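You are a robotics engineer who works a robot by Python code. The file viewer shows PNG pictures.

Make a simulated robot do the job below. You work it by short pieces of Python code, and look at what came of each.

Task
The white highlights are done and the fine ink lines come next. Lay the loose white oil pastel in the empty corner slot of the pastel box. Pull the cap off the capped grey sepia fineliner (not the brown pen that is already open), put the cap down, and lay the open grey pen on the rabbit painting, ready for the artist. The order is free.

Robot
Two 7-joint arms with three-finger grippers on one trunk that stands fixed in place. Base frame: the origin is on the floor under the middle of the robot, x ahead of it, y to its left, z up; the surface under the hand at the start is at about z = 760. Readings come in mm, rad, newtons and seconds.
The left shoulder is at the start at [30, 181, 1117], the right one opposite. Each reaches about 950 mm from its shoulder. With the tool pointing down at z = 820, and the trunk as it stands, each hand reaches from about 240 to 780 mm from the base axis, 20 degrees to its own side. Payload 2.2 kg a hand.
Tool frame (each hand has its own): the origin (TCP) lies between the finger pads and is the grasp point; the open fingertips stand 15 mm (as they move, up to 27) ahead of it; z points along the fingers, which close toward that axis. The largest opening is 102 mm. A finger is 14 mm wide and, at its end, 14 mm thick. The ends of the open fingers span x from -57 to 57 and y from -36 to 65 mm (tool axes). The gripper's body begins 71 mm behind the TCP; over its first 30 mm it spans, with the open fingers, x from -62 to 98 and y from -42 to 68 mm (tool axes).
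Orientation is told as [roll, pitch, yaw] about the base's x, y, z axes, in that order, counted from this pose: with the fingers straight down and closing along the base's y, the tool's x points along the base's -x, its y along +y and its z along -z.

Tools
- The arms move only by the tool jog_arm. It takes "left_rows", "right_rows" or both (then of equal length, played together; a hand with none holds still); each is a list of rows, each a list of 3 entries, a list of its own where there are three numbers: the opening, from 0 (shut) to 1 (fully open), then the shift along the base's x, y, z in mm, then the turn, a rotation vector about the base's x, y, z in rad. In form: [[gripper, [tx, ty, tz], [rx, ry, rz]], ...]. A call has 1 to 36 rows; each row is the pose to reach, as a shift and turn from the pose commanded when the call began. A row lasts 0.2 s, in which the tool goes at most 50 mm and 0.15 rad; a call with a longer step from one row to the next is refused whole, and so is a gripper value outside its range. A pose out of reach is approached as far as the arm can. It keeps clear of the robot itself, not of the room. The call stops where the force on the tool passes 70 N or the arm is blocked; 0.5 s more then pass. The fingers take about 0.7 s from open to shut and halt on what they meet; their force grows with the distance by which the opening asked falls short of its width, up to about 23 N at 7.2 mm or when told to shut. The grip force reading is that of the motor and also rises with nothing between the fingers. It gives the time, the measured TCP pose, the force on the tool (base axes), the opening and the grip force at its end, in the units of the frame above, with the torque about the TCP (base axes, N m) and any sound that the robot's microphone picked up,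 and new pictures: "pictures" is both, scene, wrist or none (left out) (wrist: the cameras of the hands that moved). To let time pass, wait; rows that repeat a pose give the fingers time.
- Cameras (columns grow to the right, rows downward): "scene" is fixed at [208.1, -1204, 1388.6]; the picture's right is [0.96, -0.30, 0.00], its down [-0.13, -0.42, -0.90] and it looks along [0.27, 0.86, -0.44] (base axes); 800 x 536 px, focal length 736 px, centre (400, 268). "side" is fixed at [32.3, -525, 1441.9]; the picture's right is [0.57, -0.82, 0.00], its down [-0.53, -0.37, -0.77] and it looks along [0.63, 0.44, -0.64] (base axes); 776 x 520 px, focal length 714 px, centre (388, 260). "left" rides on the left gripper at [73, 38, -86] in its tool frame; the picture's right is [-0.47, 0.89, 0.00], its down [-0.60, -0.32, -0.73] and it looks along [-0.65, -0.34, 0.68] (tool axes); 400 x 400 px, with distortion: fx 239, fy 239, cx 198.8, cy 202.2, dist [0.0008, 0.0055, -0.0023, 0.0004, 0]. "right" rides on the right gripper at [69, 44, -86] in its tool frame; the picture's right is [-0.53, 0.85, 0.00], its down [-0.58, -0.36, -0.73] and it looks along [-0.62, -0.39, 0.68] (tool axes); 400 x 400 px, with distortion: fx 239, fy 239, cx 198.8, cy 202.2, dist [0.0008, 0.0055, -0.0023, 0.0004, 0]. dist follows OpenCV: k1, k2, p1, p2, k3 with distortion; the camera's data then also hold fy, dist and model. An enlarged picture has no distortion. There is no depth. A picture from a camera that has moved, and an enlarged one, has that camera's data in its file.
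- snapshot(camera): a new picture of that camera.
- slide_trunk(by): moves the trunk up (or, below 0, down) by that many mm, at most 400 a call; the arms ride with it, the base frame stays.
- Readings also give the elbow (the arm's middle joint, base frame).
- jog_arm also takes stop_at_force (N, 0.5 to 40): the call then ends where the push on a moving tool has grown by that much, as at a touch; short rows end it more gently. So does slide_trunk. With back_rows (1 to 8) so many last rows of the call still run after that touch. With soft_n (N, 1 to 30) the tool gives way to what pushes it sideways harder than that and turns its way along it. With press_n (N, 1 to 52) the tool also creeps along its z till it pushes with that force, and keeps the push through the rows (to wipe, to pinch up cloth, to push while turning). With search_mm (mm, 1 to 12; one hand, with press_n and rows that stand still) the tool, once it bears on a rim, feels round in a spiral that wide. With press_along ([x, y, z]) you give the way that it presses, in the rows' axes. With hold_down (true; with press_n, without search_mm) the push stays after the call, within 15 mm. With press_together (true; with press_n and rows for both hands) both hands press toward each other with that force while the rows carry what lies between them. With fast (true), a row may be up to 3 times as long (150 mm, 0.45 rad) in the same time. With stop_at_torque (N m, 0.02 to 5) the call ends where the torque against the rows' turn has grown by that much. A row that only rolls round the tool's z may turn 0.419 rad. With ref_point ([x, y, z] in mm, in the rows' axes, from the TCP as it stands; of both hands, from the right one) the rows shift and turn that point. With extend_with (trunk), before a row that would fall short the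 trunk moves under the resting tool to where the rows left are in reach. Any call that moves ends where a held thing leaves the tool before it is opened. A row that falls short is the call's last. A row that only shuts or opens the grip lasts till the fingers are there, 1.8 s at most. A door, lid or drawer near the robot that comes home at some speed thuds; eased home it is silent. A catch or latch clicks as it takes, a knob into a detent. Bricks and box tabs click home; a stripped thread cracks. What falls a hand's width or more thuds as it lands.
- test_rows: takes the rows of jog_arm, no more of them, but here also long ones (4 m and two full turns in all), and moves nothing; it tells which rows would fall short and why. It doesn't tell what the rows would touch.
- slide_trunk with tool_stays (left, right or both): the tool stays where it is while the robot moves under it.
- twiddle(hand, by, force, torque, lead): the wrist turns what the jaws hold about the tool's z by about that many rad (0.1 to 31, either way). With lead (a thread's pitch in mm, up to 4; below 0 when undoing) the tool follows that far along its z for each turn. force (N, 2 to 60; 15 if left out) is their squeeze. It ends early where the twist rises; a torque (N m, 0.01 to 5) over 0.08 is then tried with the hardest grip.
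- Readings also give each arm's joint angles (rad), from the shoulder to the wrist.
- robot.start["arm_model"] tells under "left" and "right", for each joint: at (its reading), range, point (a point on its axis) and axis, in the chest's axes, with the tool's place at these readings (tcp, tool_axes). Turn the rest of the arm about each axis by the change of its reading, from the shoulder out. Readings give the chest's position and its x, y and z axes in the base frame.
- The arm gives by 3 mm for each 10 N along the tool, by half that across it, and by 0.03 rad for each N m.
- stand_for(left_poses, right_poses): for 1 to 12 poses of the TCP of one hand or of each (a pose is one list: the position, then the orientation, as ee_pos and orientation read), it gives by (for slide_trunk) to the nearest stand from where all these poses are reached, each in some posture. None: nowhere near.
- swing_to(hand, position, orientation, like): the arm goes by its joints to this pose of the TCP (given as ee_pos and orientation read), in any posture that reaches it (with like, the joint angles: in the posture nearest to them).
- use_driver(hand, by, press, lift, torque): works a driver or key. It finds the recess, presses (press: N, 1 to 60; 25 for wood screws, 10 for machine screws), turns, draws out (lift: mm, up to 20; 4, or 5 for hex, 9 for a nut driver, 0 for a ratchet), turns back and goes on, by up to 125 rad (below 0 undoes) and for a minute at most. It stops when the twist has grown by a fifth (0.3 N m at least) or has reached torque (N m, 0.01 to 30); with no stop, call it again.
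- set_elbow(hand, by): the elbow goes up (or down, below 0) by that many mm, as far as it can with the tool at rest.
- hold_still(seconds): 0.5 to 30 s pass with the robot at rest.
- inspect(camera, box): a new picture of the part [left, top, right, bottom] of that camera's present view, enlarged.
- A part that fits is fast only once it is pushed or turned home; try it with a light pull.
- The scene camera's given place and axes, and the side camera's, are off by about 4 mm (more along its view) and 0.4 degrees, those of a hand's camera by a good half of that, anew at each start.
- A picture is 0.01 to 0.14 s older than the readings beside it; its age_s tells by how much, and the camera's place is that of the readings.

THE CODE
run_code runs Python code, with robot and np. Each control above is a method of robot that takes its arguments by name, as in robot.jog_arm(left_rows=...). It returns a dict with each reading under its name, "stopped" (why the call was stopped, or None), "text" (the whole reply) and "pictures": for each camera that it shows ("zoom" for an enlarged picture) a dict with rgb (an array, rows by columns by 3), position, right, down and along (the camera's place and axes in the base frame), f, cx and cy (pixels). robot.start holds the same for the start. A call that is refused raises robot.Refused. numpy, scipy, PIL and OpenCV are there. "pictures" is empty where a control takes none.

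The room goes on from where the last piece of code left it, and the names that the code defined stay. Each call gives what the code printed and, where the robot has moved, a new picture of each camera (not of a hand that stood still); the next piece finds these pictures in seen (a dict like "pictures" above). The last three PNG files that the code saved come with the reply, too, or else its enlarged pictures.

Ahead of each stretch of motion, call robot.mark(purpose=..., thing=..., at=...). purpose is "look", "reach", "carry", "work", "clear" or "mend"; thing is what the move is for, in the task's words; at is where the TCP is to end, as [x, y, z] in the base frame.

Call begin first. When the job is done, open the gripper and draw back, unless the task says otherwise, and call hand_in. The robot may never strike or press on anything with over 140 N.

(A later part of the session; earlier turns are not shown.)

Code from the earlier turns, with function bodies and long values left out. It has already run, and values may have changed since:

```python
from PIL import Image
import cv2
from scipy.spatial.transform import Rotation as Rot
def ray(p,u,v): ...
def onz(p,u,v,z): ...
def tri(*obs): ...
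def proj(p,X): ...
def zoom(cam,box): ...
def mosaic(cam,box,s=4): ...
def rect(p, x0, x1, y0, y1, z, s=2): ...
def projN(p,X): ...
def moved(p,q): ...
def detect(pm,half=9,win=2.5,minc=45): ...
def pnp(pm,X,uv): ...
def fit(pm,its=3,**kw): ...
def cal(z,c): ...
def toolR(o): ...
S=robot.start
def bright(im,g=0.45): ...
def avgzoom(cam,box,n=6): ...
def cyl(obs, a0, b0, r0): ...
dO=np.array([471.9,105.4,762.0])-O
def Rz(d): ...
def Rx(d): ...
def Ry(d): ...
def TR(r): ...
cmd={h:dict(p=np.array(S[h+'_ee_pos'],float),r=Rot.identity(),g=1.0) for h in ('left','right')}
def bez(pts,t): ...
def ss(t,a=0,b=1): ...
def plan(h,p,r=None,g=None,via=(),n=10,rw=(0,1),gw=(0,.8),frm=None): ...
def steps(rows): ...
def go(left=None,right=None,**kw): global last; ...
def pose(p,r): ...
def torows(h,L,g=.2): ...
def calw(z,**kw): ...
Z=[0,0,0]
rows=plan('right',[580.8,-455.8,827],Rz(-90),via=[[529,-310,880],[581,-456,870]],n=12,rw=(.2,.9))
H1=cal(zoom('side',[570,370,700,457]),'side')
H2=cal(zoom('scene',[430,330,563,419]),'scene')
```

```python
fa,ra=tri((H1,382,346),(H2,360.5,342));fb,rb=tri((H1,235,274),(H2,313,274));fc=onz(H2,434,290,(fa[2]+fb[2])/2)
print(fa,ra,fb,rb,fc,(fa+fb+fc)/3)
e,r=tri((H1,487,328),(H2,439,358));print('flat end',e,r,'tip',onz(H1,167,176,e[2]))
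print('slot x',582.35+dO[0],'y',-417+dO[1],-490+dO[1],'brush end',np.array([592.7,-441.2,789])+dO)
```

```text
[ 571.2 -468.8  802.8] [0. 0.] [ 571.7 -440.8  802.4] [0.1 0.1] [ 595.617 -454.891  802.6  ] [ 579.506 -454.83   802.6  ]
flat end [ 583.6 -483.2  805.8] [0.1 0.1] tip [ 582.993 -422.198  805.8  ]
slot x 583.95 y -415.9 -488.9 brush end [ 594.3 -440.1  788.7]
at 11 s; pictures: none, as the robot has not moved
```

```python
res=go(right=plan('right',cmd['right']['p']+[0.8,0.2,-14.6],Rz(-90.3),n=5),stop_at_force=2.5)
H1=cal(zoom('side',[570,370,700,457]),'side');H2=cal(zoom('scene',[430,330,563,419]),'scene');H3=zoom('right',[100,60,300,260])
```

```text
time_s: 12.5
left_ee_pos: [607.1, 66.5, 1029.2]
left_orientation: [0.001, 0.003, -0.001]
left_wrist_force: [0.3, -0.1, -0.9]
left_ft_torque: [0.02, -0.01, 0.02]
left_width: 100.1
left_gripper_force: 0.0
left_joint angles: [-0.267, 0.681, 0.129, 1.318, -0.375, 1.134, 0.447]
left_elbow: [298.7, 197.7, 1373.8]
right_ee_pos: [580.3, -455.0, 815.9]
right_orientation: [0.002, 0.0, -1.575]
right_wrist_force: [0.2, 1.4, 1.2]
right_ft_torque: [-0.01, 0.0, -0.03]
right_width: 16.0
right_gripper_force: 11.0
right_joint angles: [0.473, 0.73, 0.344, 1.105, -0.421, 0.838, 1.365]
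right_elbow: [303.7, -380.6, 1252.9]
right joints allow a turn about the tool's z of: [1.571, -4.363]
trunk travel left (down, up): [-201.0, 339.0]
chest position: [4.8, -1.4, 1114.9]
chest axes: [[1.0, 0.0, -0.0038], [0.0, 1.0, 0.0013], [0.0038, -0.0013, 1.0]]
cmd {'left': (array([ 607.4,   66.5, 1029.4]), array([0., 0., 0.]), 1.0), 'right': (array([ 581.6, -455.6,  812.4]), array([ 0.   ,  0.   , -1.576]), 0.14)}
at 12 s; pictures: scene, right, side, 120_zoom.png, 121_zoom.png, 122_zoom.png
```

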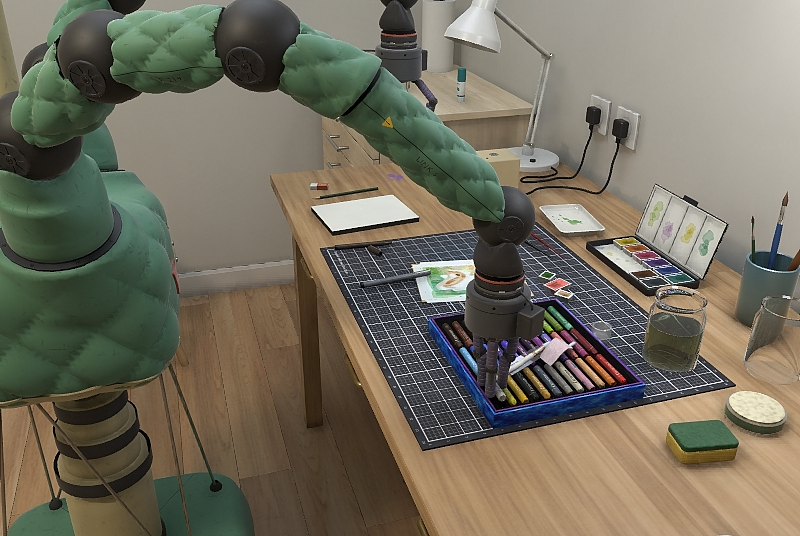

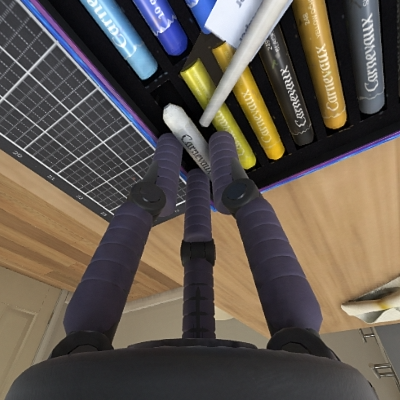

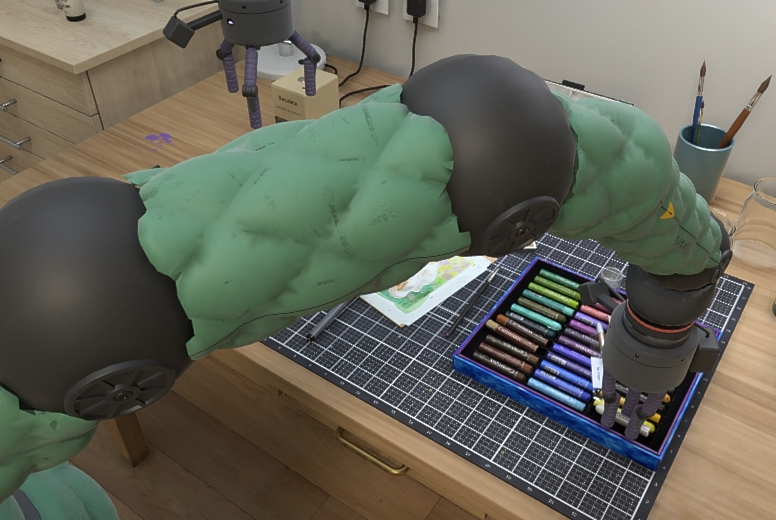

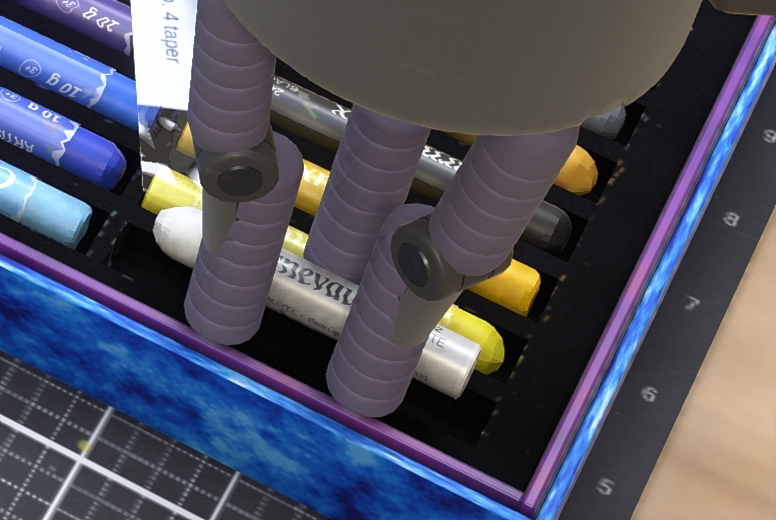

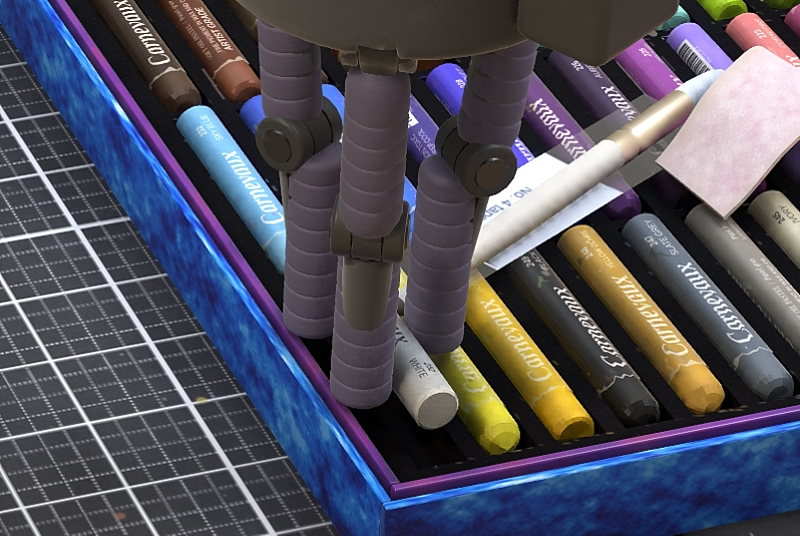

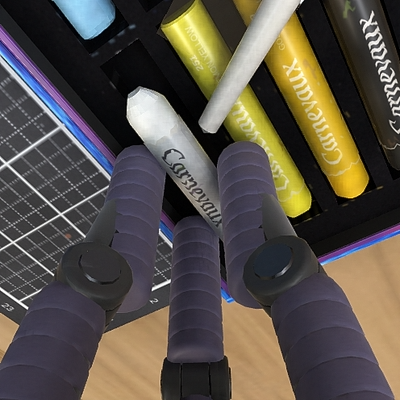

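```python
e,r=tri((H1,467,373),(H2,437,410));t=onz(H1,154,221,e[2]);print(e,r,t,tri((H1,366.5,389),(H2,360,393)))
if abs(e[0]-583.95)<1.2 and abs(t[0]-583.95)<1.5:
    robot.mark(purpose='clear',thing='white oil pastel',at=[580,-455,870])
    res=go(right=[[0.18,Z,Z],[0.23,Z,Z]])
    H1=cal(zoom('side',[570,370,700,457]),'side');H2=cal(zoom('scene',[430,330,563,419]),'scene');H3=zoom('right',[100,60,300,260])
```

```text
[ 584.4 -482.7  791. ] [0.1 0.1] [ 584.213 -422.02   791.   ] (array([ 572.2, -468.7,  788.7]), array([0.1, 0.1]))
time_s: 13.4
left_ee_pos: [606.9, 66.4, 1029.3]
left_orientation: [0.001, 0.003, -0.001]
left_wrist_force: [0.4, 0.0, -0.3]
left_mean force: [-0.03, 0.26, 0.11]
left_ft_torque: [-0.02, 0.0, -0.04]
left_width: 100.1
left_gripper_force: 0.1
left_joint angles: [-0.267, 0.682, 0.129, 1.318, -0.375, 1.136, 0.447]
left_elbow: [298.7, 197.7, 1373.8]
right_ee_pos: [580.4, -455.1, 816.1]
right_orientation: [-0.002, 0.0, -1.577]
right_wrist_force: [-0.3, 0.7, 3.4]
right_mean force: [0.15, 0.72, 2.65]
right_ft_torque: [-0.01, 0.06, -0.05]
right_width: 21.1
right_gripper_force: 0.1
right_joint angles: [0.473, 0.733, 0.342, 1.101, -0.421, 0.843, 1.365]
right_elbow: [303.7, -380.6, 1252.9]
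right joints allow a turn about the tool's z of: [1.571, -4.363]
trunk travel left (down, up): [-201.0, 339.0]
chest position: [4.5, -1.2, 1114.9]
chest axes: [[1.0, -0.0001, -0.0034], [0.0001, 1.0, 0.0011], [0.0034, -0.0011, 1.0]]
cmd {'left': (array([ 607.4,   66.5, 1029.4]), array([0., 0., 0.]), 1.0), 'right': (array([ 581.6, -455.6,  812.4]), array([ 0.   ,  0.   , -1.576]), 0.23)}
at 14 s; pictures: scene, right, side, 125_zoom.png, 126_zoom.png, 127_zoom.png
```

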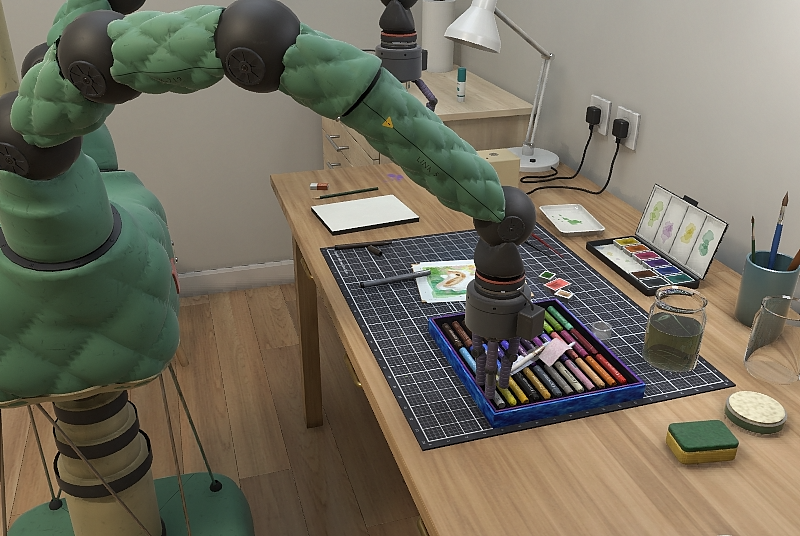

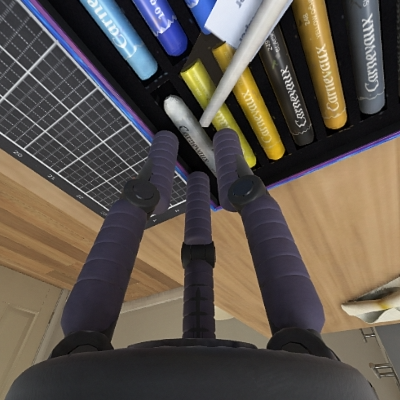

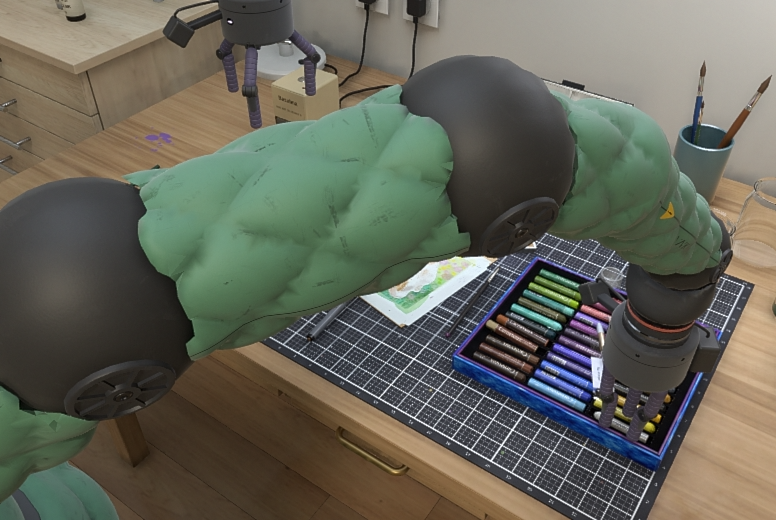

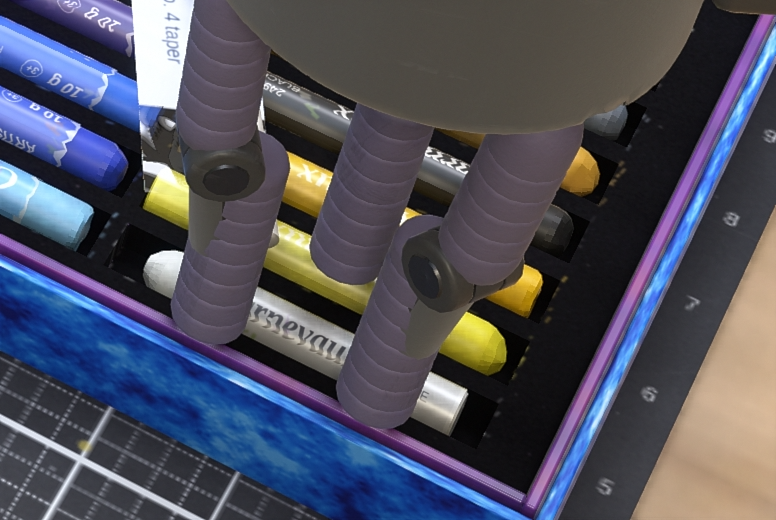

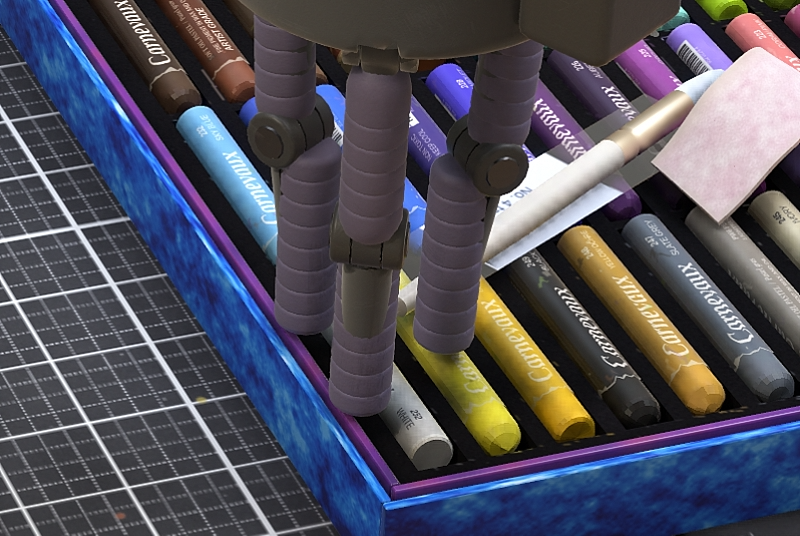

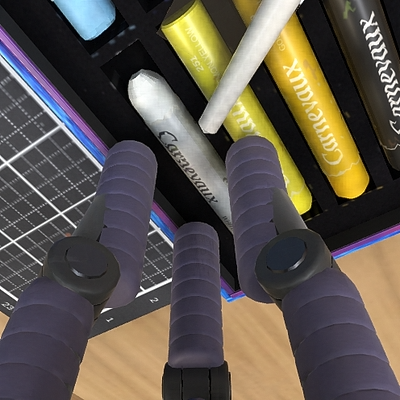

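```python
up=plan('right',[580,-452,866],n=4)
c2=dict(p=np.array([580,-452,866.]),r=cmd['right']['r'],g=cmd['right']['g'])
rp=Rz(2.4)*Ry(-1.9)
u=np.array([0,1,1])/2**.5;w=np.array([0,-1,1])/2**.5
Gp=np.array([560,-70,860.])
print(robot.test_rows(right_rows=torows('right',[([580,-452,866],Rz(-90)),([545.5,-73.8,818],rp),([545.5,-73.8,790],rp)]))['text'])
res=go(right=up)
robot.mark(purpose='reach',thing='capped grey sepia fineliner',at=[545,-74,791])
rows=plan('right',[545.5,-73.8,815],rp,0.32,via=[[570,-350,900],[545.5,-73.8,900]],n=18,rw=(0,.95))
print(steps(rows)); t=robot.test_rows(right_rows=rows)['text'];print(t)
if t.startswith('every'):
    res=go(right=rows)
    H1=cal(zoom('scene',[430,330,563,419]),'scene');H2=cal(zoom('scene',[325,230,458,319]),'scene');H3=zoom('right',[0,0,400,400])
```

```text
every row is in reach
time_s: 14.9
left_ee_pos: [607.6, 66.6, 1029.6]
left_orientation: [0.001, 0.003, -0.001]
left_wrist_force: [-0.1, 0.2, 0.2]
left_ft_torque: [-0.01, 0.0, -0.02]
left_width: 100.1
left_gripper_force: 0.0
left_joint angles: [-0.267, 0.682, 0.129, 1.316, -0.374, 1.138, 0.447]
left_elbow: [298.7, 197.7, 1373.8]
right_ee_pos: [578.0, -452.3, 867.7]
right_orientation: [0.002, 0.004, -1.577]
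right_wrist_force: [0.2, -1.1, 0.8]
right_ft_torque: [-0.01, -0.01, 0.02]
right_width: 20.5
right_gripper_force: 0.1
right_joint angles: [0.443, 0.639, 0.33, 1.15, -0.403, 0.904, 1.363]
right_elbow: [291.6, -372.1, 1286.2]
right joints allow a turn about the tool's z of: [1.571, -4.363]
trunk travel left (down, up): [-201.0, 339.0]
chest position: [4.8, -1.4, 1114.9]
chest axes: [[1.0, 0.0, -0.0038], [0.0, 1.0, 0.0013], [0.0038, -0.0013, 1.0]]
cmd {'left': (array([ 607.4,   66.5, 1029.4]), array([0., 0., 0.]), 1.0), 'right': (array([ 580., -452.,  866.]), array([ 0.   ,  0.   , -1.576]), 0.23)}
(np.float64(41.7), np.float64(0.142))
every row is in reach
time_s: 19.0
left_ee_pos: [605.9, 67.0, 1029.4]
left_orientation: [0.001, 0.003, -0.001]
left_wrist_force: [-0.5, -0.7, 0.5]
left_ft_torque: [0.0, 0.0, 0.03]
left_width: 100.1
left_gripper_force: 0.0
left_joint angles: [-0.267, 0.682, 0.129, 1.316, -0.375, 1.138, 0.447]
left_elbow: [298.7, 197.7, 1373.8]
right_ee_pos: [543.3, -72.8, 816.3]
right_orientation: [-0.003, -0.028, 0.039]
right_wrist_force: [0.3, 0.2, -0.5]
right_ft_torque: [0.05, 0.0, 0.0]
right_width: 30.8
right_gripper_force: 0.0
right_joint angles: [-0.157, 0.663, 0.539, 1.415, -0.614, 0.642, 0.632]
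right_elbow: [328.9, -197.2, 1302.7]
right joints allow a turn about the tool's z of: [2.443, -3.665]
trunk travel left (down, up): [-201.0, 339.0]
chest position: [5.2, -0.7, 1116.4]
chest axes: [[1.0, 0.0, -0.0038], [0.0, 1.0, 0.0001], [0.0038, -0.0001, 1.0]]
cmd {'left': (array([ 607.4,   66.5, 1029.4]), array([0., 0., 0.]), 1.0), 'right': (array([545.5, -73.8, 815. ]), array([-0.   , -0.033,  0.042]), 0.32)}
at 19 s; pictures: scene, right, side, 133_zoom.png, 134_zoom.png, 135_zoom.png
```

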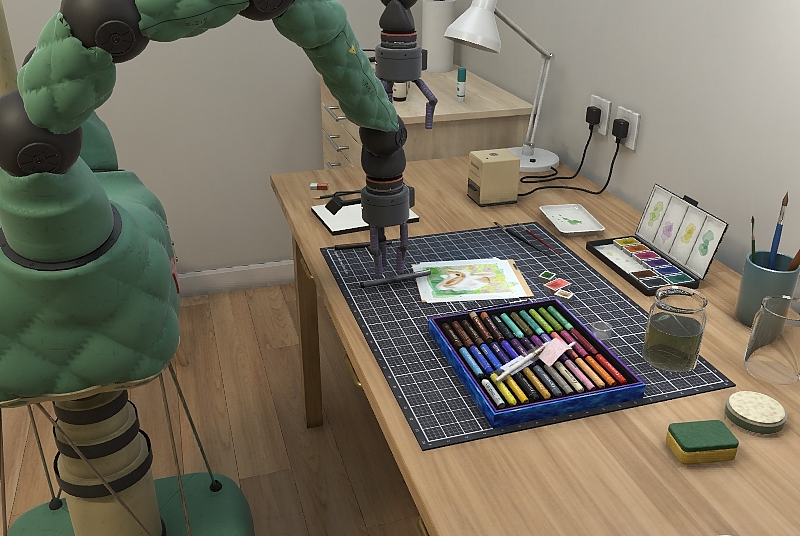

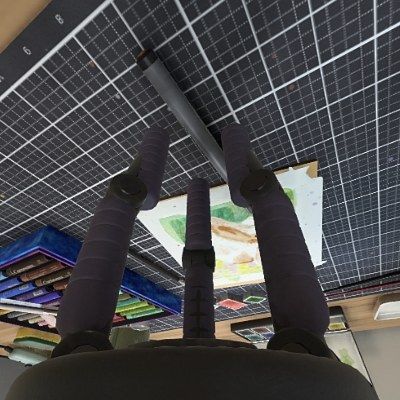

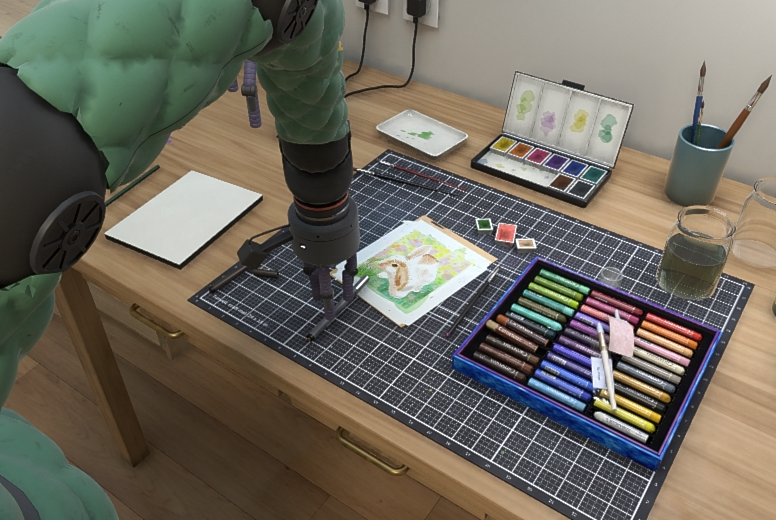

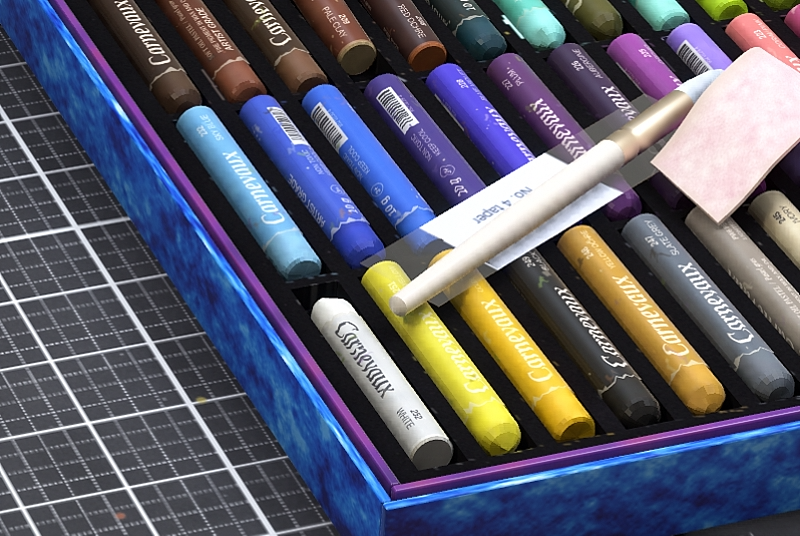

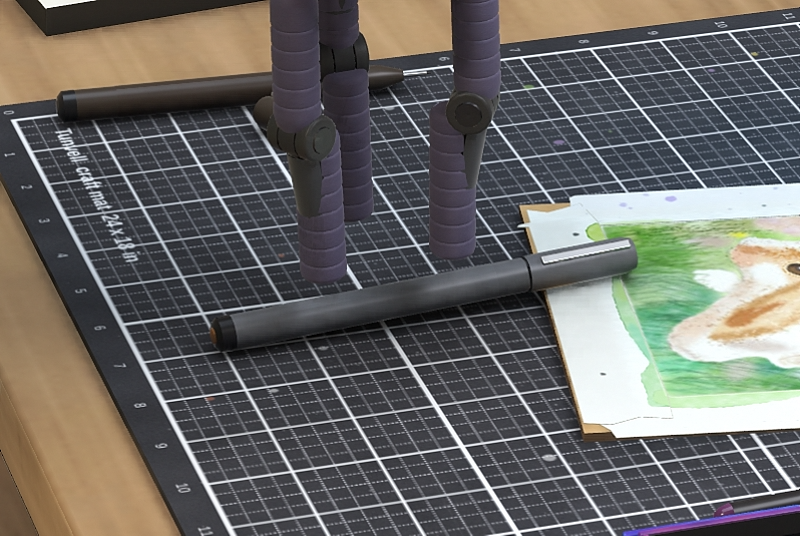

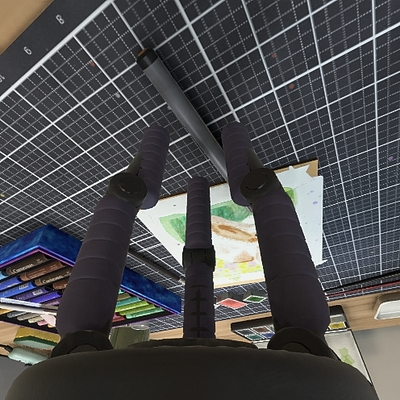

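```python
h3=calw(H3,win=3.5,minc=25)
fs=[tri((H2,323,272),(h3,157,134)),tri((H2,452.5,249),(h3,198,182)),tri((H2,351,212),(h3,235,131))]
print(fs)
qa=np.array([494.8,-71.6,767.3]);qb=np.array([594.8,-67.4,770.6]);d=(qb-qa)/np.linalg.norm(qb-qa);n=np.array([-d[1],d[0],0])
print([(round((f-qa)@d,1),round((f-qa)@n,1)) for f,_ in fs])
print('butt',tri((H2,213,334),(h3,140,54)))
H1=cal(zoom('side',[275,265,405,352]),'side')
print([proj(H1,f) for f,_ in fs])
```

```text
n 43 err 0.05 true-minus-given [ 2.976  2.015 -1.114]
[(array([525.1, -83.5, 789.7]), array([0.4, 0.4])), (array([565.8, -82.2, 790.7]), array([0.4, 0.4])), (array([544.5, -47.1, 789.6]), array([0.3, 0.3]))]
[(np.float64(30.5), np.float64(-13.2)), (np.float64(71.2), np.float64(-13.6)), (np.float64(51.4), np.float64(22.4))]
butt (array([494.2, -73.1, 768.6]), array([0.2, 0.2]))
[array([326.574, 309.751]), array([436.386, 198.113]), array([253.453, 193.46 ])]
at 19 s; pictures: 137_zoom.png
```

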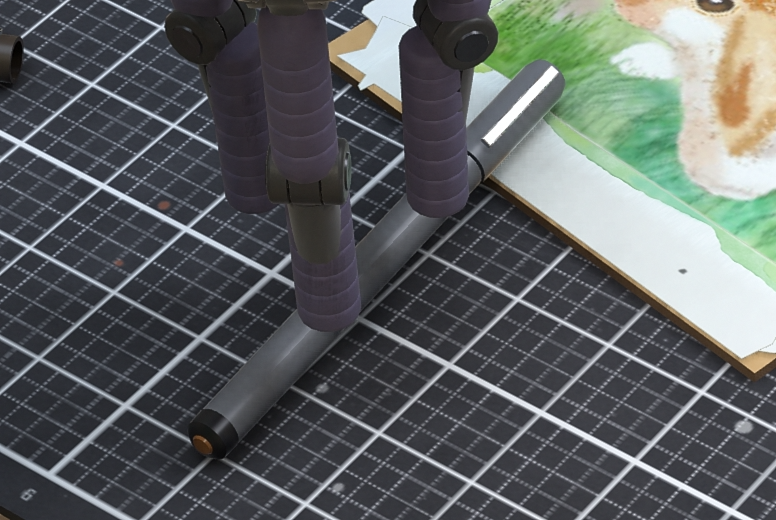

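```python
res=go(right=plan('right',cmd['right']['p']+[0,-2.6,-26.2],via=[cmd['right']['p']+[0,-2.6,-8]],n=6),stop_at_force=5)
if not res['stopped']:
    res=go(right=[[0.2,Z,Z],[0.0,Z,Z]])
H1=cal(zoom('side',[275,265,405,352]),'side');H2=cal(zoom('scene',[325,230,458,319]),'scene');H3=zoom('right',[100,60,300,260])
```

```text
time_s: 21.4
left_ee_pos: [605.9, 67.1, 1029.4]
left_orientation: [0.001, 0.003, -0.001]
left_wrist_force: [-0.3, -0.9, -0.2]
left_ft_torque: [-0.01, 0.01, -0.02]
left_width: 100.1
left_gripper_force: 0.0
left_joint angles: [-0.267, 0.682, 0.129, 1.316, -0.375, 1.138, 0.447]
left_elbow: [298.7, 197.7, 1373.8]
right_ee_pos: [544.7, -76.1, 791.2]
right_orientation: [-0.003, -0.028, 0.039]
right_wrist_force: [1.1, -0.9, 0.3]
right_ft_torque: [-0.01, 0.0, 0.0]
right_width: 30.8
right_gripper_force: 0.1
right_joint angles: [-0.133, 0.707, 0.559, 1.386, -0.651, 0.607, 0.651]
right_elbow: [340.9, -198.2, 1282.1]
right joints allow a turn about the tool's z of: [2.443, -3.665]
trunk travel left (down, up): [-201.0, 339.0]
chest position: [5.2, -0.6, 1116.4]
chest axes: [[1.0, 0.0, -0.0038], [0.0, 1.0, 0.0], [0.0038, 0.0, 1.0]]
cmd {'left': (array([ 607.4,   66.5, 1029.4]), array([0., 0., 0.]), 1.0), 'right': (array([545.5, -76.4, 788.8]), array([-0.   , -0.033,  0.042]), 0.32)}
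time_s: 22.7
left_ee_pos: [605.9, 67.0, 1029.3]
left_orientation: [0.001, 0.003, -0.001]
left_wrist_force: [0.3, 0.0, 0.5]
left_mean force: [0.04, 0.0, 0.09]
left_ft_torque: [0.03, -0.02, 0.04]
left_width: 100.1
left_gripper_force: 0.1
left_joint angles: [-0.267, 0.682, 0.129, 1.316, -0.375, 1.138, 0.447]
left_elbow: [298.7, 197.7, 1373.8]
right_ee_pos: [544.6, -76.6, 791.5]
right_orientation: [-0.001, -0.029, 0.039]
right_wrist_force: [-0.7, -1.0, 0.1]
right_mean force: [-0.19, 0.17, 0.38]
right_ft_torque: [-0.05, 0.08, 0.0]
right_width: 14.4
right_gripper_force: 23.1
right_joint angles: [-0.131, 0.705, 0.559, 1.388, -0.649, 0.606, 0.648]
right_elbow: [336.7, -201.5, 1284.1]
right joints allow a turn about the tool's z of: [2.443, -3.665]
trunk travel left (down, up): [-201.0, 339.0]
chest position: [5.2, -0.7, 1116.4]
chest axes: [[1.0, 0.0, -0.0038], [0.0, 1.0, 0.0001], [0.0038, -0.0001, 1.0]]
cmd {'left': (array([ 607.4,   66.5, 1029.4]), array([0., 0., 0.]), 1.0), 'right': (array([545.5, -76.4, 788.8]), array([-0.   , -0.033,  0.042]), 0.0)}
at 23 s; pictures: scene, right, side, 140_zoom.png, 141_zoom.png, 142_zoom.png
```

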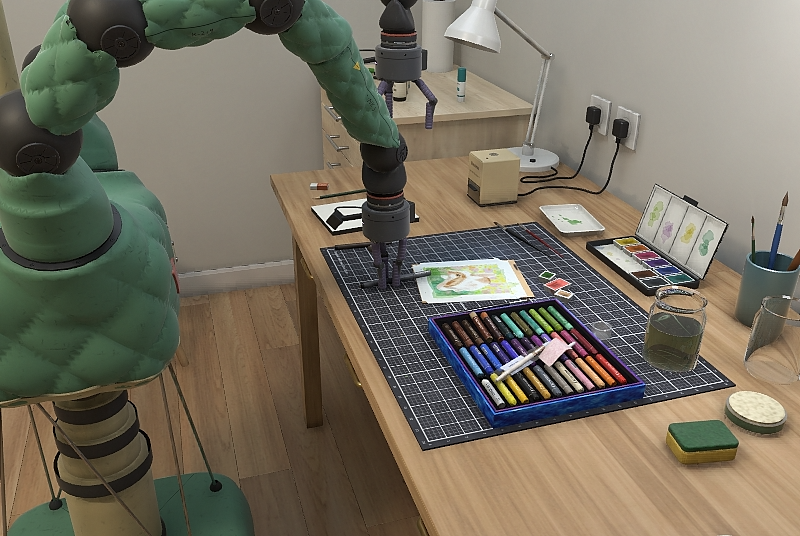

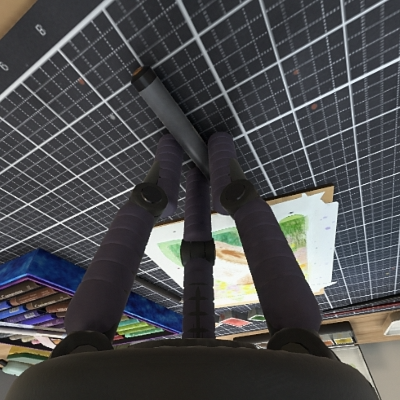

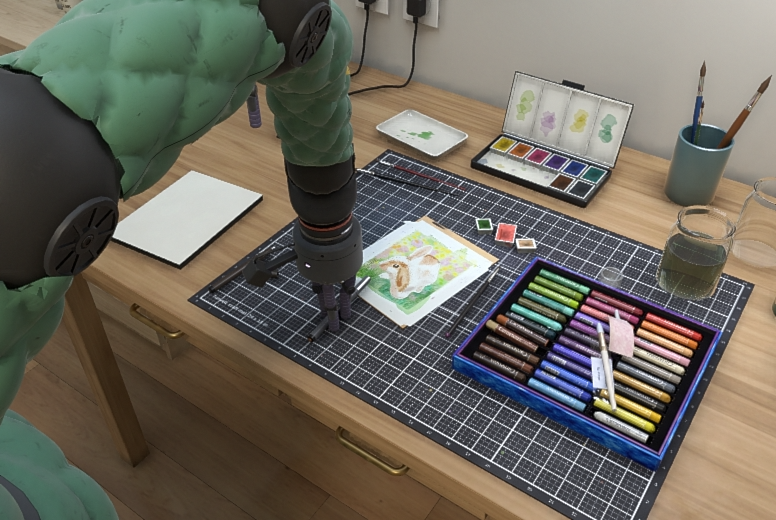

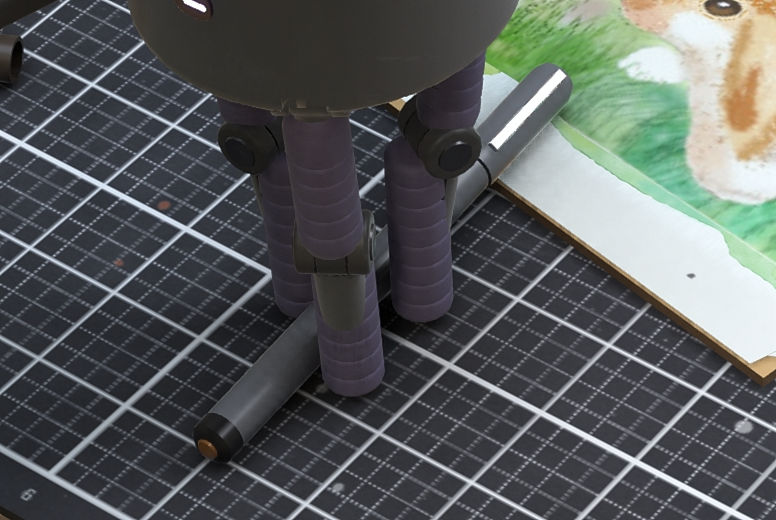

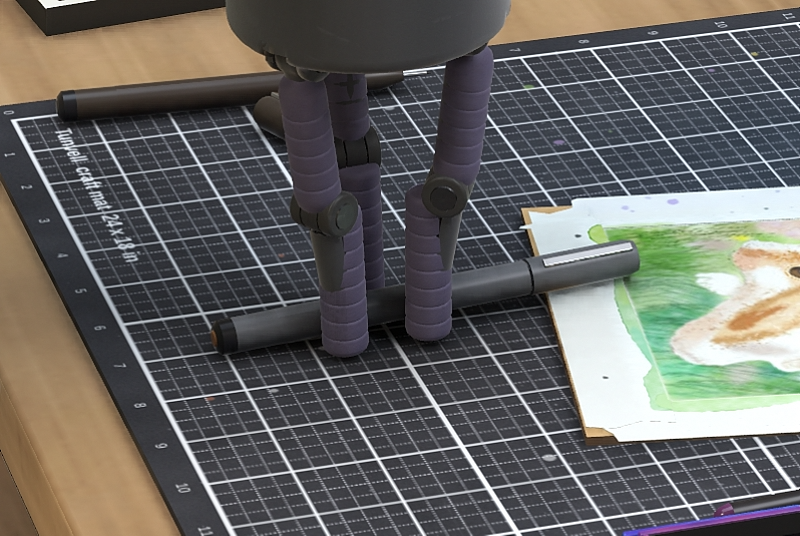

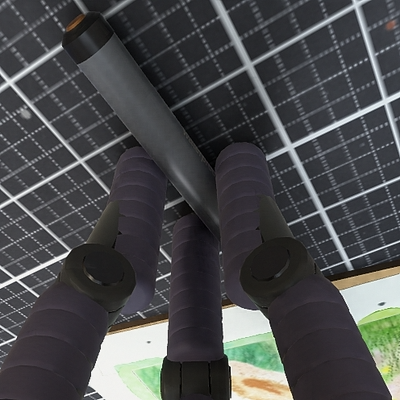

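```python
print('butt',tri((H1,207,448),(H2,215,336)),'seam',tri((H1,473,171),(H2,530,277)),'end',tri((H1,555,80),(H2,637,257)),'clip',tri((H1,495,146),(H2,545,263)))
print('tips',tri((H1,353,373),(H2,345,346)),tri((H1,422,301),(H2,429,331)))
az=70
rR=Rz(az)*Ry(-45); rL=Rz(az-90)*Rx(-45)*Rz(30)
u=-TR(rR)[:,0]; w=-TR(rR)[:,2]; print(u,w,TR(rL)[:,2])
Gp=np.array([545,-70,855.])
pR=Gp+22.5*w-4*TR(rR)[:,1]
pL=Gp+(84+22+27)*u
clip=TR(rR)@np.array([0,-.5,-.866]);cl=TR(rL).T@clip;print('clip angle in left tool',np.degrees(np.arctan2(cl[1],cl[0])))
rowsR=plan('right',pR,rR,via=[cmd['right']['p']+[0,0,70]],n=19,rw=(.2,1))
rowsL=plan('left',pL,rL,0.30,via=[pL+60*u],n=19,rw=(0,.85))
print(pR,pL,steps(rowsR),steps(rowsL))
print(robot.test_rows(left_rows=rowsL,right_rows=rowsR)['text'])
LL=[(pL,rL),(pL-50*u,rL),(pL,rL),([560,30,850],Rz(10)),([560,30,795],Rz(10))]
RR=[(pR,rR)]*5
print(robot.test_rows(left_rows=rowsL+torows('left',LL),right_rows=rowsR+torows('right',RR))['text'])
# clearances on the way
for a,b in zip(rowsR,rowsL):
    Ra=TR(Rot.from_rotvec(a[2])*cmd['right']['r']);Pa=cmd['right']['p']+a[1]
    Rb=TR(Rot.from_rotvec(b[2])*cmd['left']['r']);Pb=cmd['left']['p']+b[1]
    sa=np.array([Pa-Ra[:,2]*s for s in range(70,260,10)]);rr=8+50*b[0]+10
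    fb=np.array([Pb+Rb@[rr*np.cos(t),rr*np.sin(t),zz] for t in np.radians([90,210,330]) for zz in (20,-25)]+[Pb+Rb@[85,45,-90]])
    print(round((Pa+Ra@[51,4,22.5])[2]),round(np.linalg.norm(sa[:,None]-fb[None],axis=2).min()),end=' | ')
```

```text
butt (array([494.2, -73.9, 767.9]), array([0.4, 0.4])) seam (array([594.7, -69.8, 770.9]), array([0.4, 0.4])) end (array([630.6, -66.9, 771.2]), array([0.3, 0.3])) clip (array([598.5, -73.4, 777.2]), array([0., 0.]))
tips (array([532.2, -83.4, 764. ]), array([0.2, 0.2])) (array([558.9, -82.2, 764.3]), array([0., 0.]))
[0.242 0.664 0.707] [-0.242 -0.664  0.707] [-0.242 -0.664 -0.707]
clip angle in left tool -90.00072778082738
[543.317 -86.318 870.91 ] [577.165  18.374 949.045] (np.float64(7.7), np.float64(0.135)) (np.float64(7.9), np.float64(0.074))
every row is in reach
every row is in reach
766 110 | 769 109 | 774 108 | 780 107 | 786 108 | 793 111 | 799 116 | 804 122 | 808 127 | 812 132 | 814 135 | 816 135 | 817 134 | 818 134 | 819 133 | 819 133 | 819 132 | 819 132 | 819 131 |
at 26 s; pictures: scene, side
```

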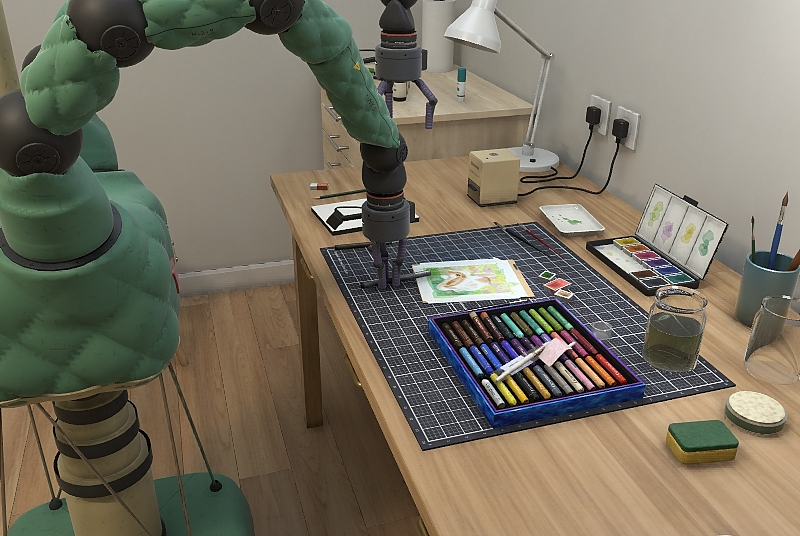

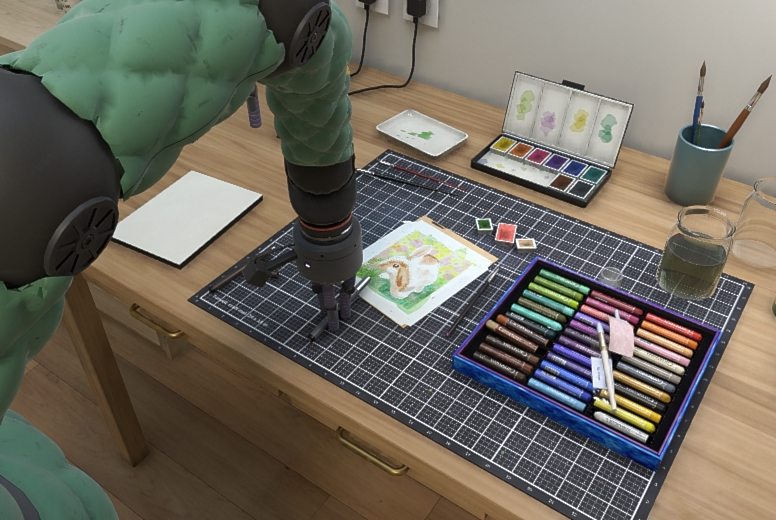

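```python
robot.mark(purpose='carry',thing='capped grey sepia fineliner, its cap toward the left hand',at=pR.round().tolist())
res=go(left=rowsL,right=rowsR)
def around(cam,X,wd=130):
    c=proj(cal(S['pictures'][cam],cam),X);h=wd*.67
    return cal(zoom(cam,[int(c[0]-wd/2),int(c[1]-h/2),int(c[0]-wd/2)+wd,int(c[1]-h/2)+int(h)]),cam)
H1=around('side',Gp+60*u,150);H2=around('scene',Gp+50*u,134);H3=zoom('left',[120,60,280,220])
```

```text
time_s: 28.5
left_ee_pos: [589.4, 48.9, 986.6]
left_orientation: [-0.482, 0.244, 0.057]
left_wrist_force: [-0.4, -0.7, 0.3]
left_ft_torque: [0.0, 0.03, 0.04]
left_width: 41.6
left_gripper_force: 0.1
left_joint angles: [-0.079, 0.744, 0.148, 1.295, 0.183, 1.136, 0.138]
left_elbow: [328.7, 237.6, 1337.4]
right_ee_pos: [543.9, -78.3, 850.3]
right_orientation: [0.115, -0.301, 0.442]
right_wrist_force: [-0.2, -0.4, 0.2]
right_ft_torque: [0.0, 0.0, 0.02]
right_width: 0.1
right_gripper_force: 22.5
right_joint angles: [-0.07, 0.511, 0.503, 1.66, -0.473, 0.279, 0.014]
right_elbow: [297.8, -240.9, 1340.6]
left joints allow a turn about the tool's z of: [3.142, -2.793]
right joints allow a turn about the tool's z of: [3.142, -3.142]
trunk travel left (down, up): [-201.0, 339.0]
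chest position: [5.2, -0.6, 1116.4]
chest axes: [[1.0, 0.0, -0.0037], [0.0, 1.0, 0.0], [0.0037, 0.0, 1.0]]
stopped in row 11 (right hand): the held thing left the tool; the commanded pose is now the measured one
cmd {'left': (array([589.4,  48.9, 986.6]), array([-0.482,  0.244,  0.057]), 0.30000000000000004), 'right': (array([543.9, -78.3, 850.3]), array([ 0.115, -0.301,  0.442]), 0.0)}
at 29 s; pictures: scene, right, left, side, 148_zoom.png, 149_zoom.png, 150_zoom.png
```

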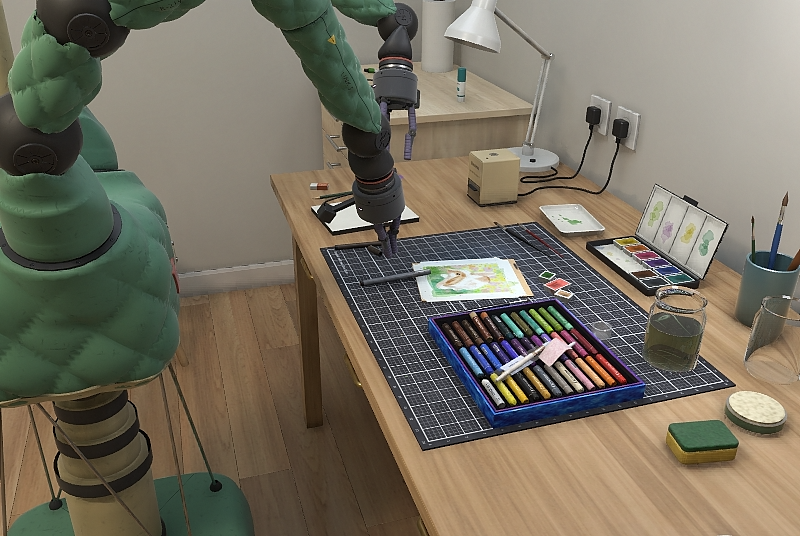

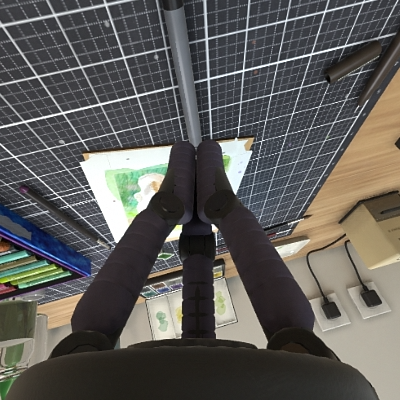

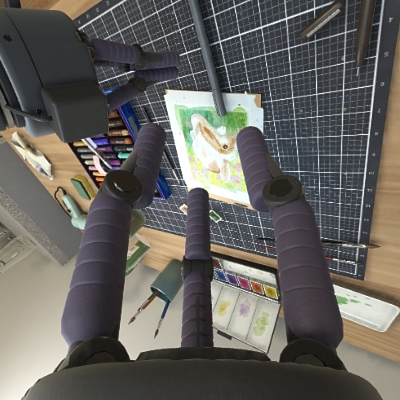

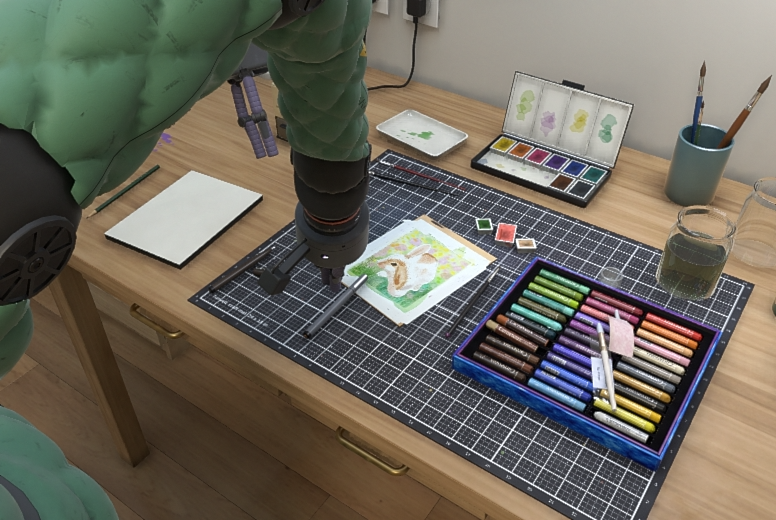

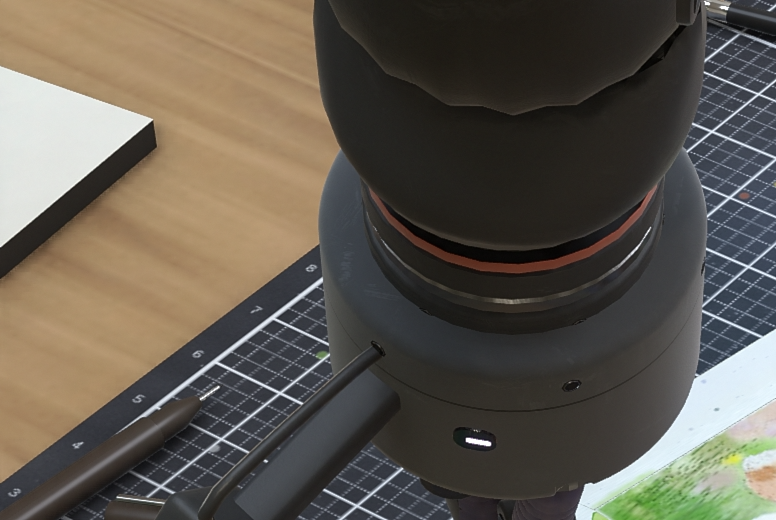

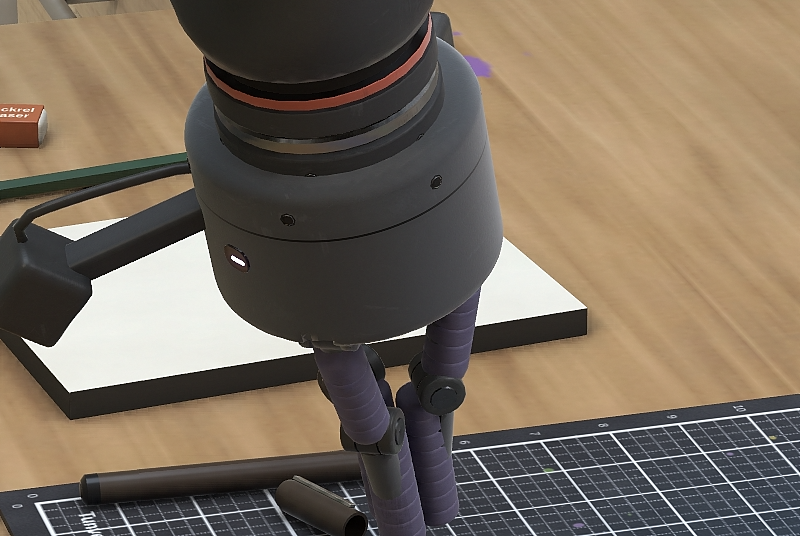

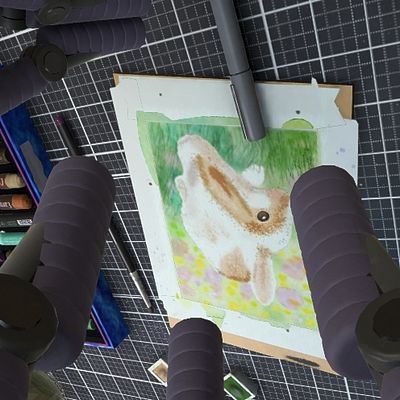

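```python
H1=cal(zoom('side',[275,265,405,352]),'side');H2=cal(zoom('scene',[325,230,458,319]),'scene');H3=zoom('right',[130,110,270,250])
import os;print(sorted(os.listdir('.'))[-60:])
```

```text
['.link', '.mark', '.new', '.shown', 'f1.png', 'f2.png', 'f3.png', 'now.json', 'pics', 'printed.txt', 'rect.png']
at 32 s; pictures: 152_zoom.png, 153_zoom.png, 154_zoom.png
```

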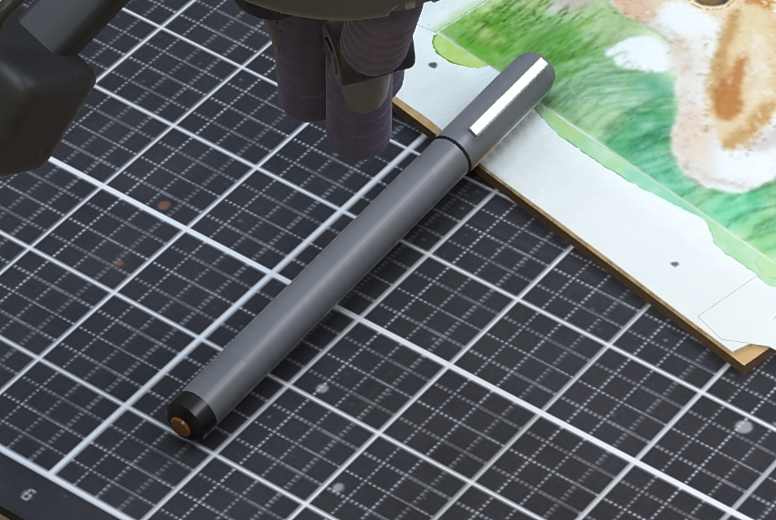

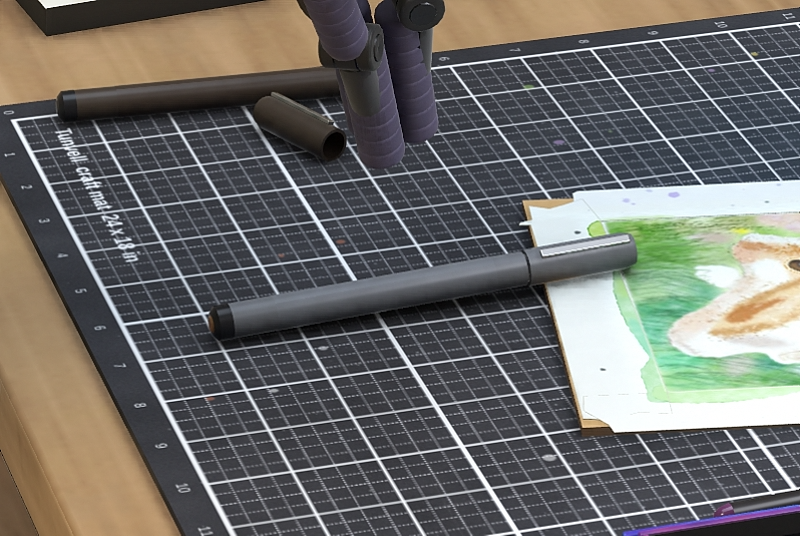

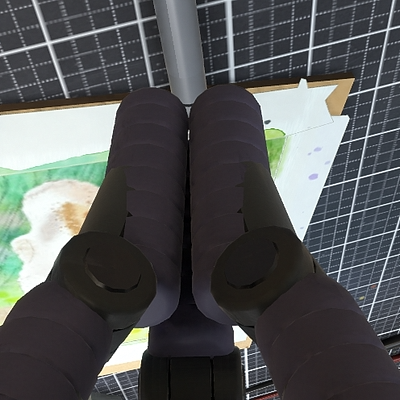

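```python
fl=sorted(os.listdir('pics'));print(fl[-50:])
print('butt',tri((H1,180,427),(H2,210,324)),'seam',tri((H1,453,157),(H2,527,269)),'end',tri((H1,538,69),(H2,633,250)),'clip',tri((H1,474,131),(H2,541,253)))
```

```text
['136_right.json', '136_right.png', '136_scene.json', '136_scene.png', '136_side.json', '136_side.png', '137_zoom.json', '137_zoom.png', '140_zoom.json', '140_zoom.png', '141_zoom.json', '141_zoom.png', '142_zoom.json', '142_zoom.png', '143_left.json', '143_left.png', '143_right.json', '143_right.png', '143_scene.json', '143_scene.png', '143_side.json', '143_side.png', '146_left.json', '146_left.png', '146_right.json', '146_right.png', '146_scene.json', '146_scene.png', '146_side.json', '146_side.png', '148_zoom.json', '148_zoom.png', '149_zoom.json', '149_zoom.png', '150_zoom.json', '150_zoom.png', '151_left.json', '151_left.png', '151_right.json', '151_right.png', '151_scene.json', '151_scene.png', '151_side.json', '151_side.png', '152_zoom.json', '152_zoom.png', '153_zoom.json', '153_zoom.png', '154_zoom.json', '154_zoom.png']
butt (array([495.2, -65.2, 767.8]), array([0.1, 0.1])) seam (array([596.3, -62.7, 770.1]), array([0.2, 0.2])) end (array([631.4, -61.2, 770.9]), array([0.1, 0.1])) clip (array([599.7, -66.4, 777.2]), array([0.1, 0.1]))
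at 32 s; pictures: none, as the robot has not moved
```

```python
def L(n): return np.array(Image.open('pics/'+n).convert('RGB'))
def crop(im,b,s): return cv2.resize(im[b[1]:b[3],b[0]:b[2]],None,fx=s,fy=s,interpolation=cv2.INTER_CUBIC)
top=np.hstack([bright(crop(L(n),[110,50,260,200],5),.6) for n in ('143_right.png','146_right.png')])
bot=np.hstack([bright(crop(L(n),[295,270,370,345],10),.7) for n in ('143_side.png','146_side.png')])
Image.fromarray(np.vstack([top,bot])).save('cmp.png')
rs=[f for f in fl if f.endswith('right.png')];print(rs)
Image.fromarray(np.hstack([bright(crop(L(n),[140,90,250,200],5),.6) for n in ('113_right.png','118_right.png','123_right.png')])).save('cmp2.png')
```

```text
['000_right.png', '001_right.png', '054_right.png', '087_right.png', '098_right.png', '103_right.png', '108_right.png', '113_right.png', '118_right.png', '123_right.png', '128_right.png', '136_right.png', '143_right.png', '146_right.png', '151_right.png']
at 32 s; pictures: cmp.png, cmp2.png
```

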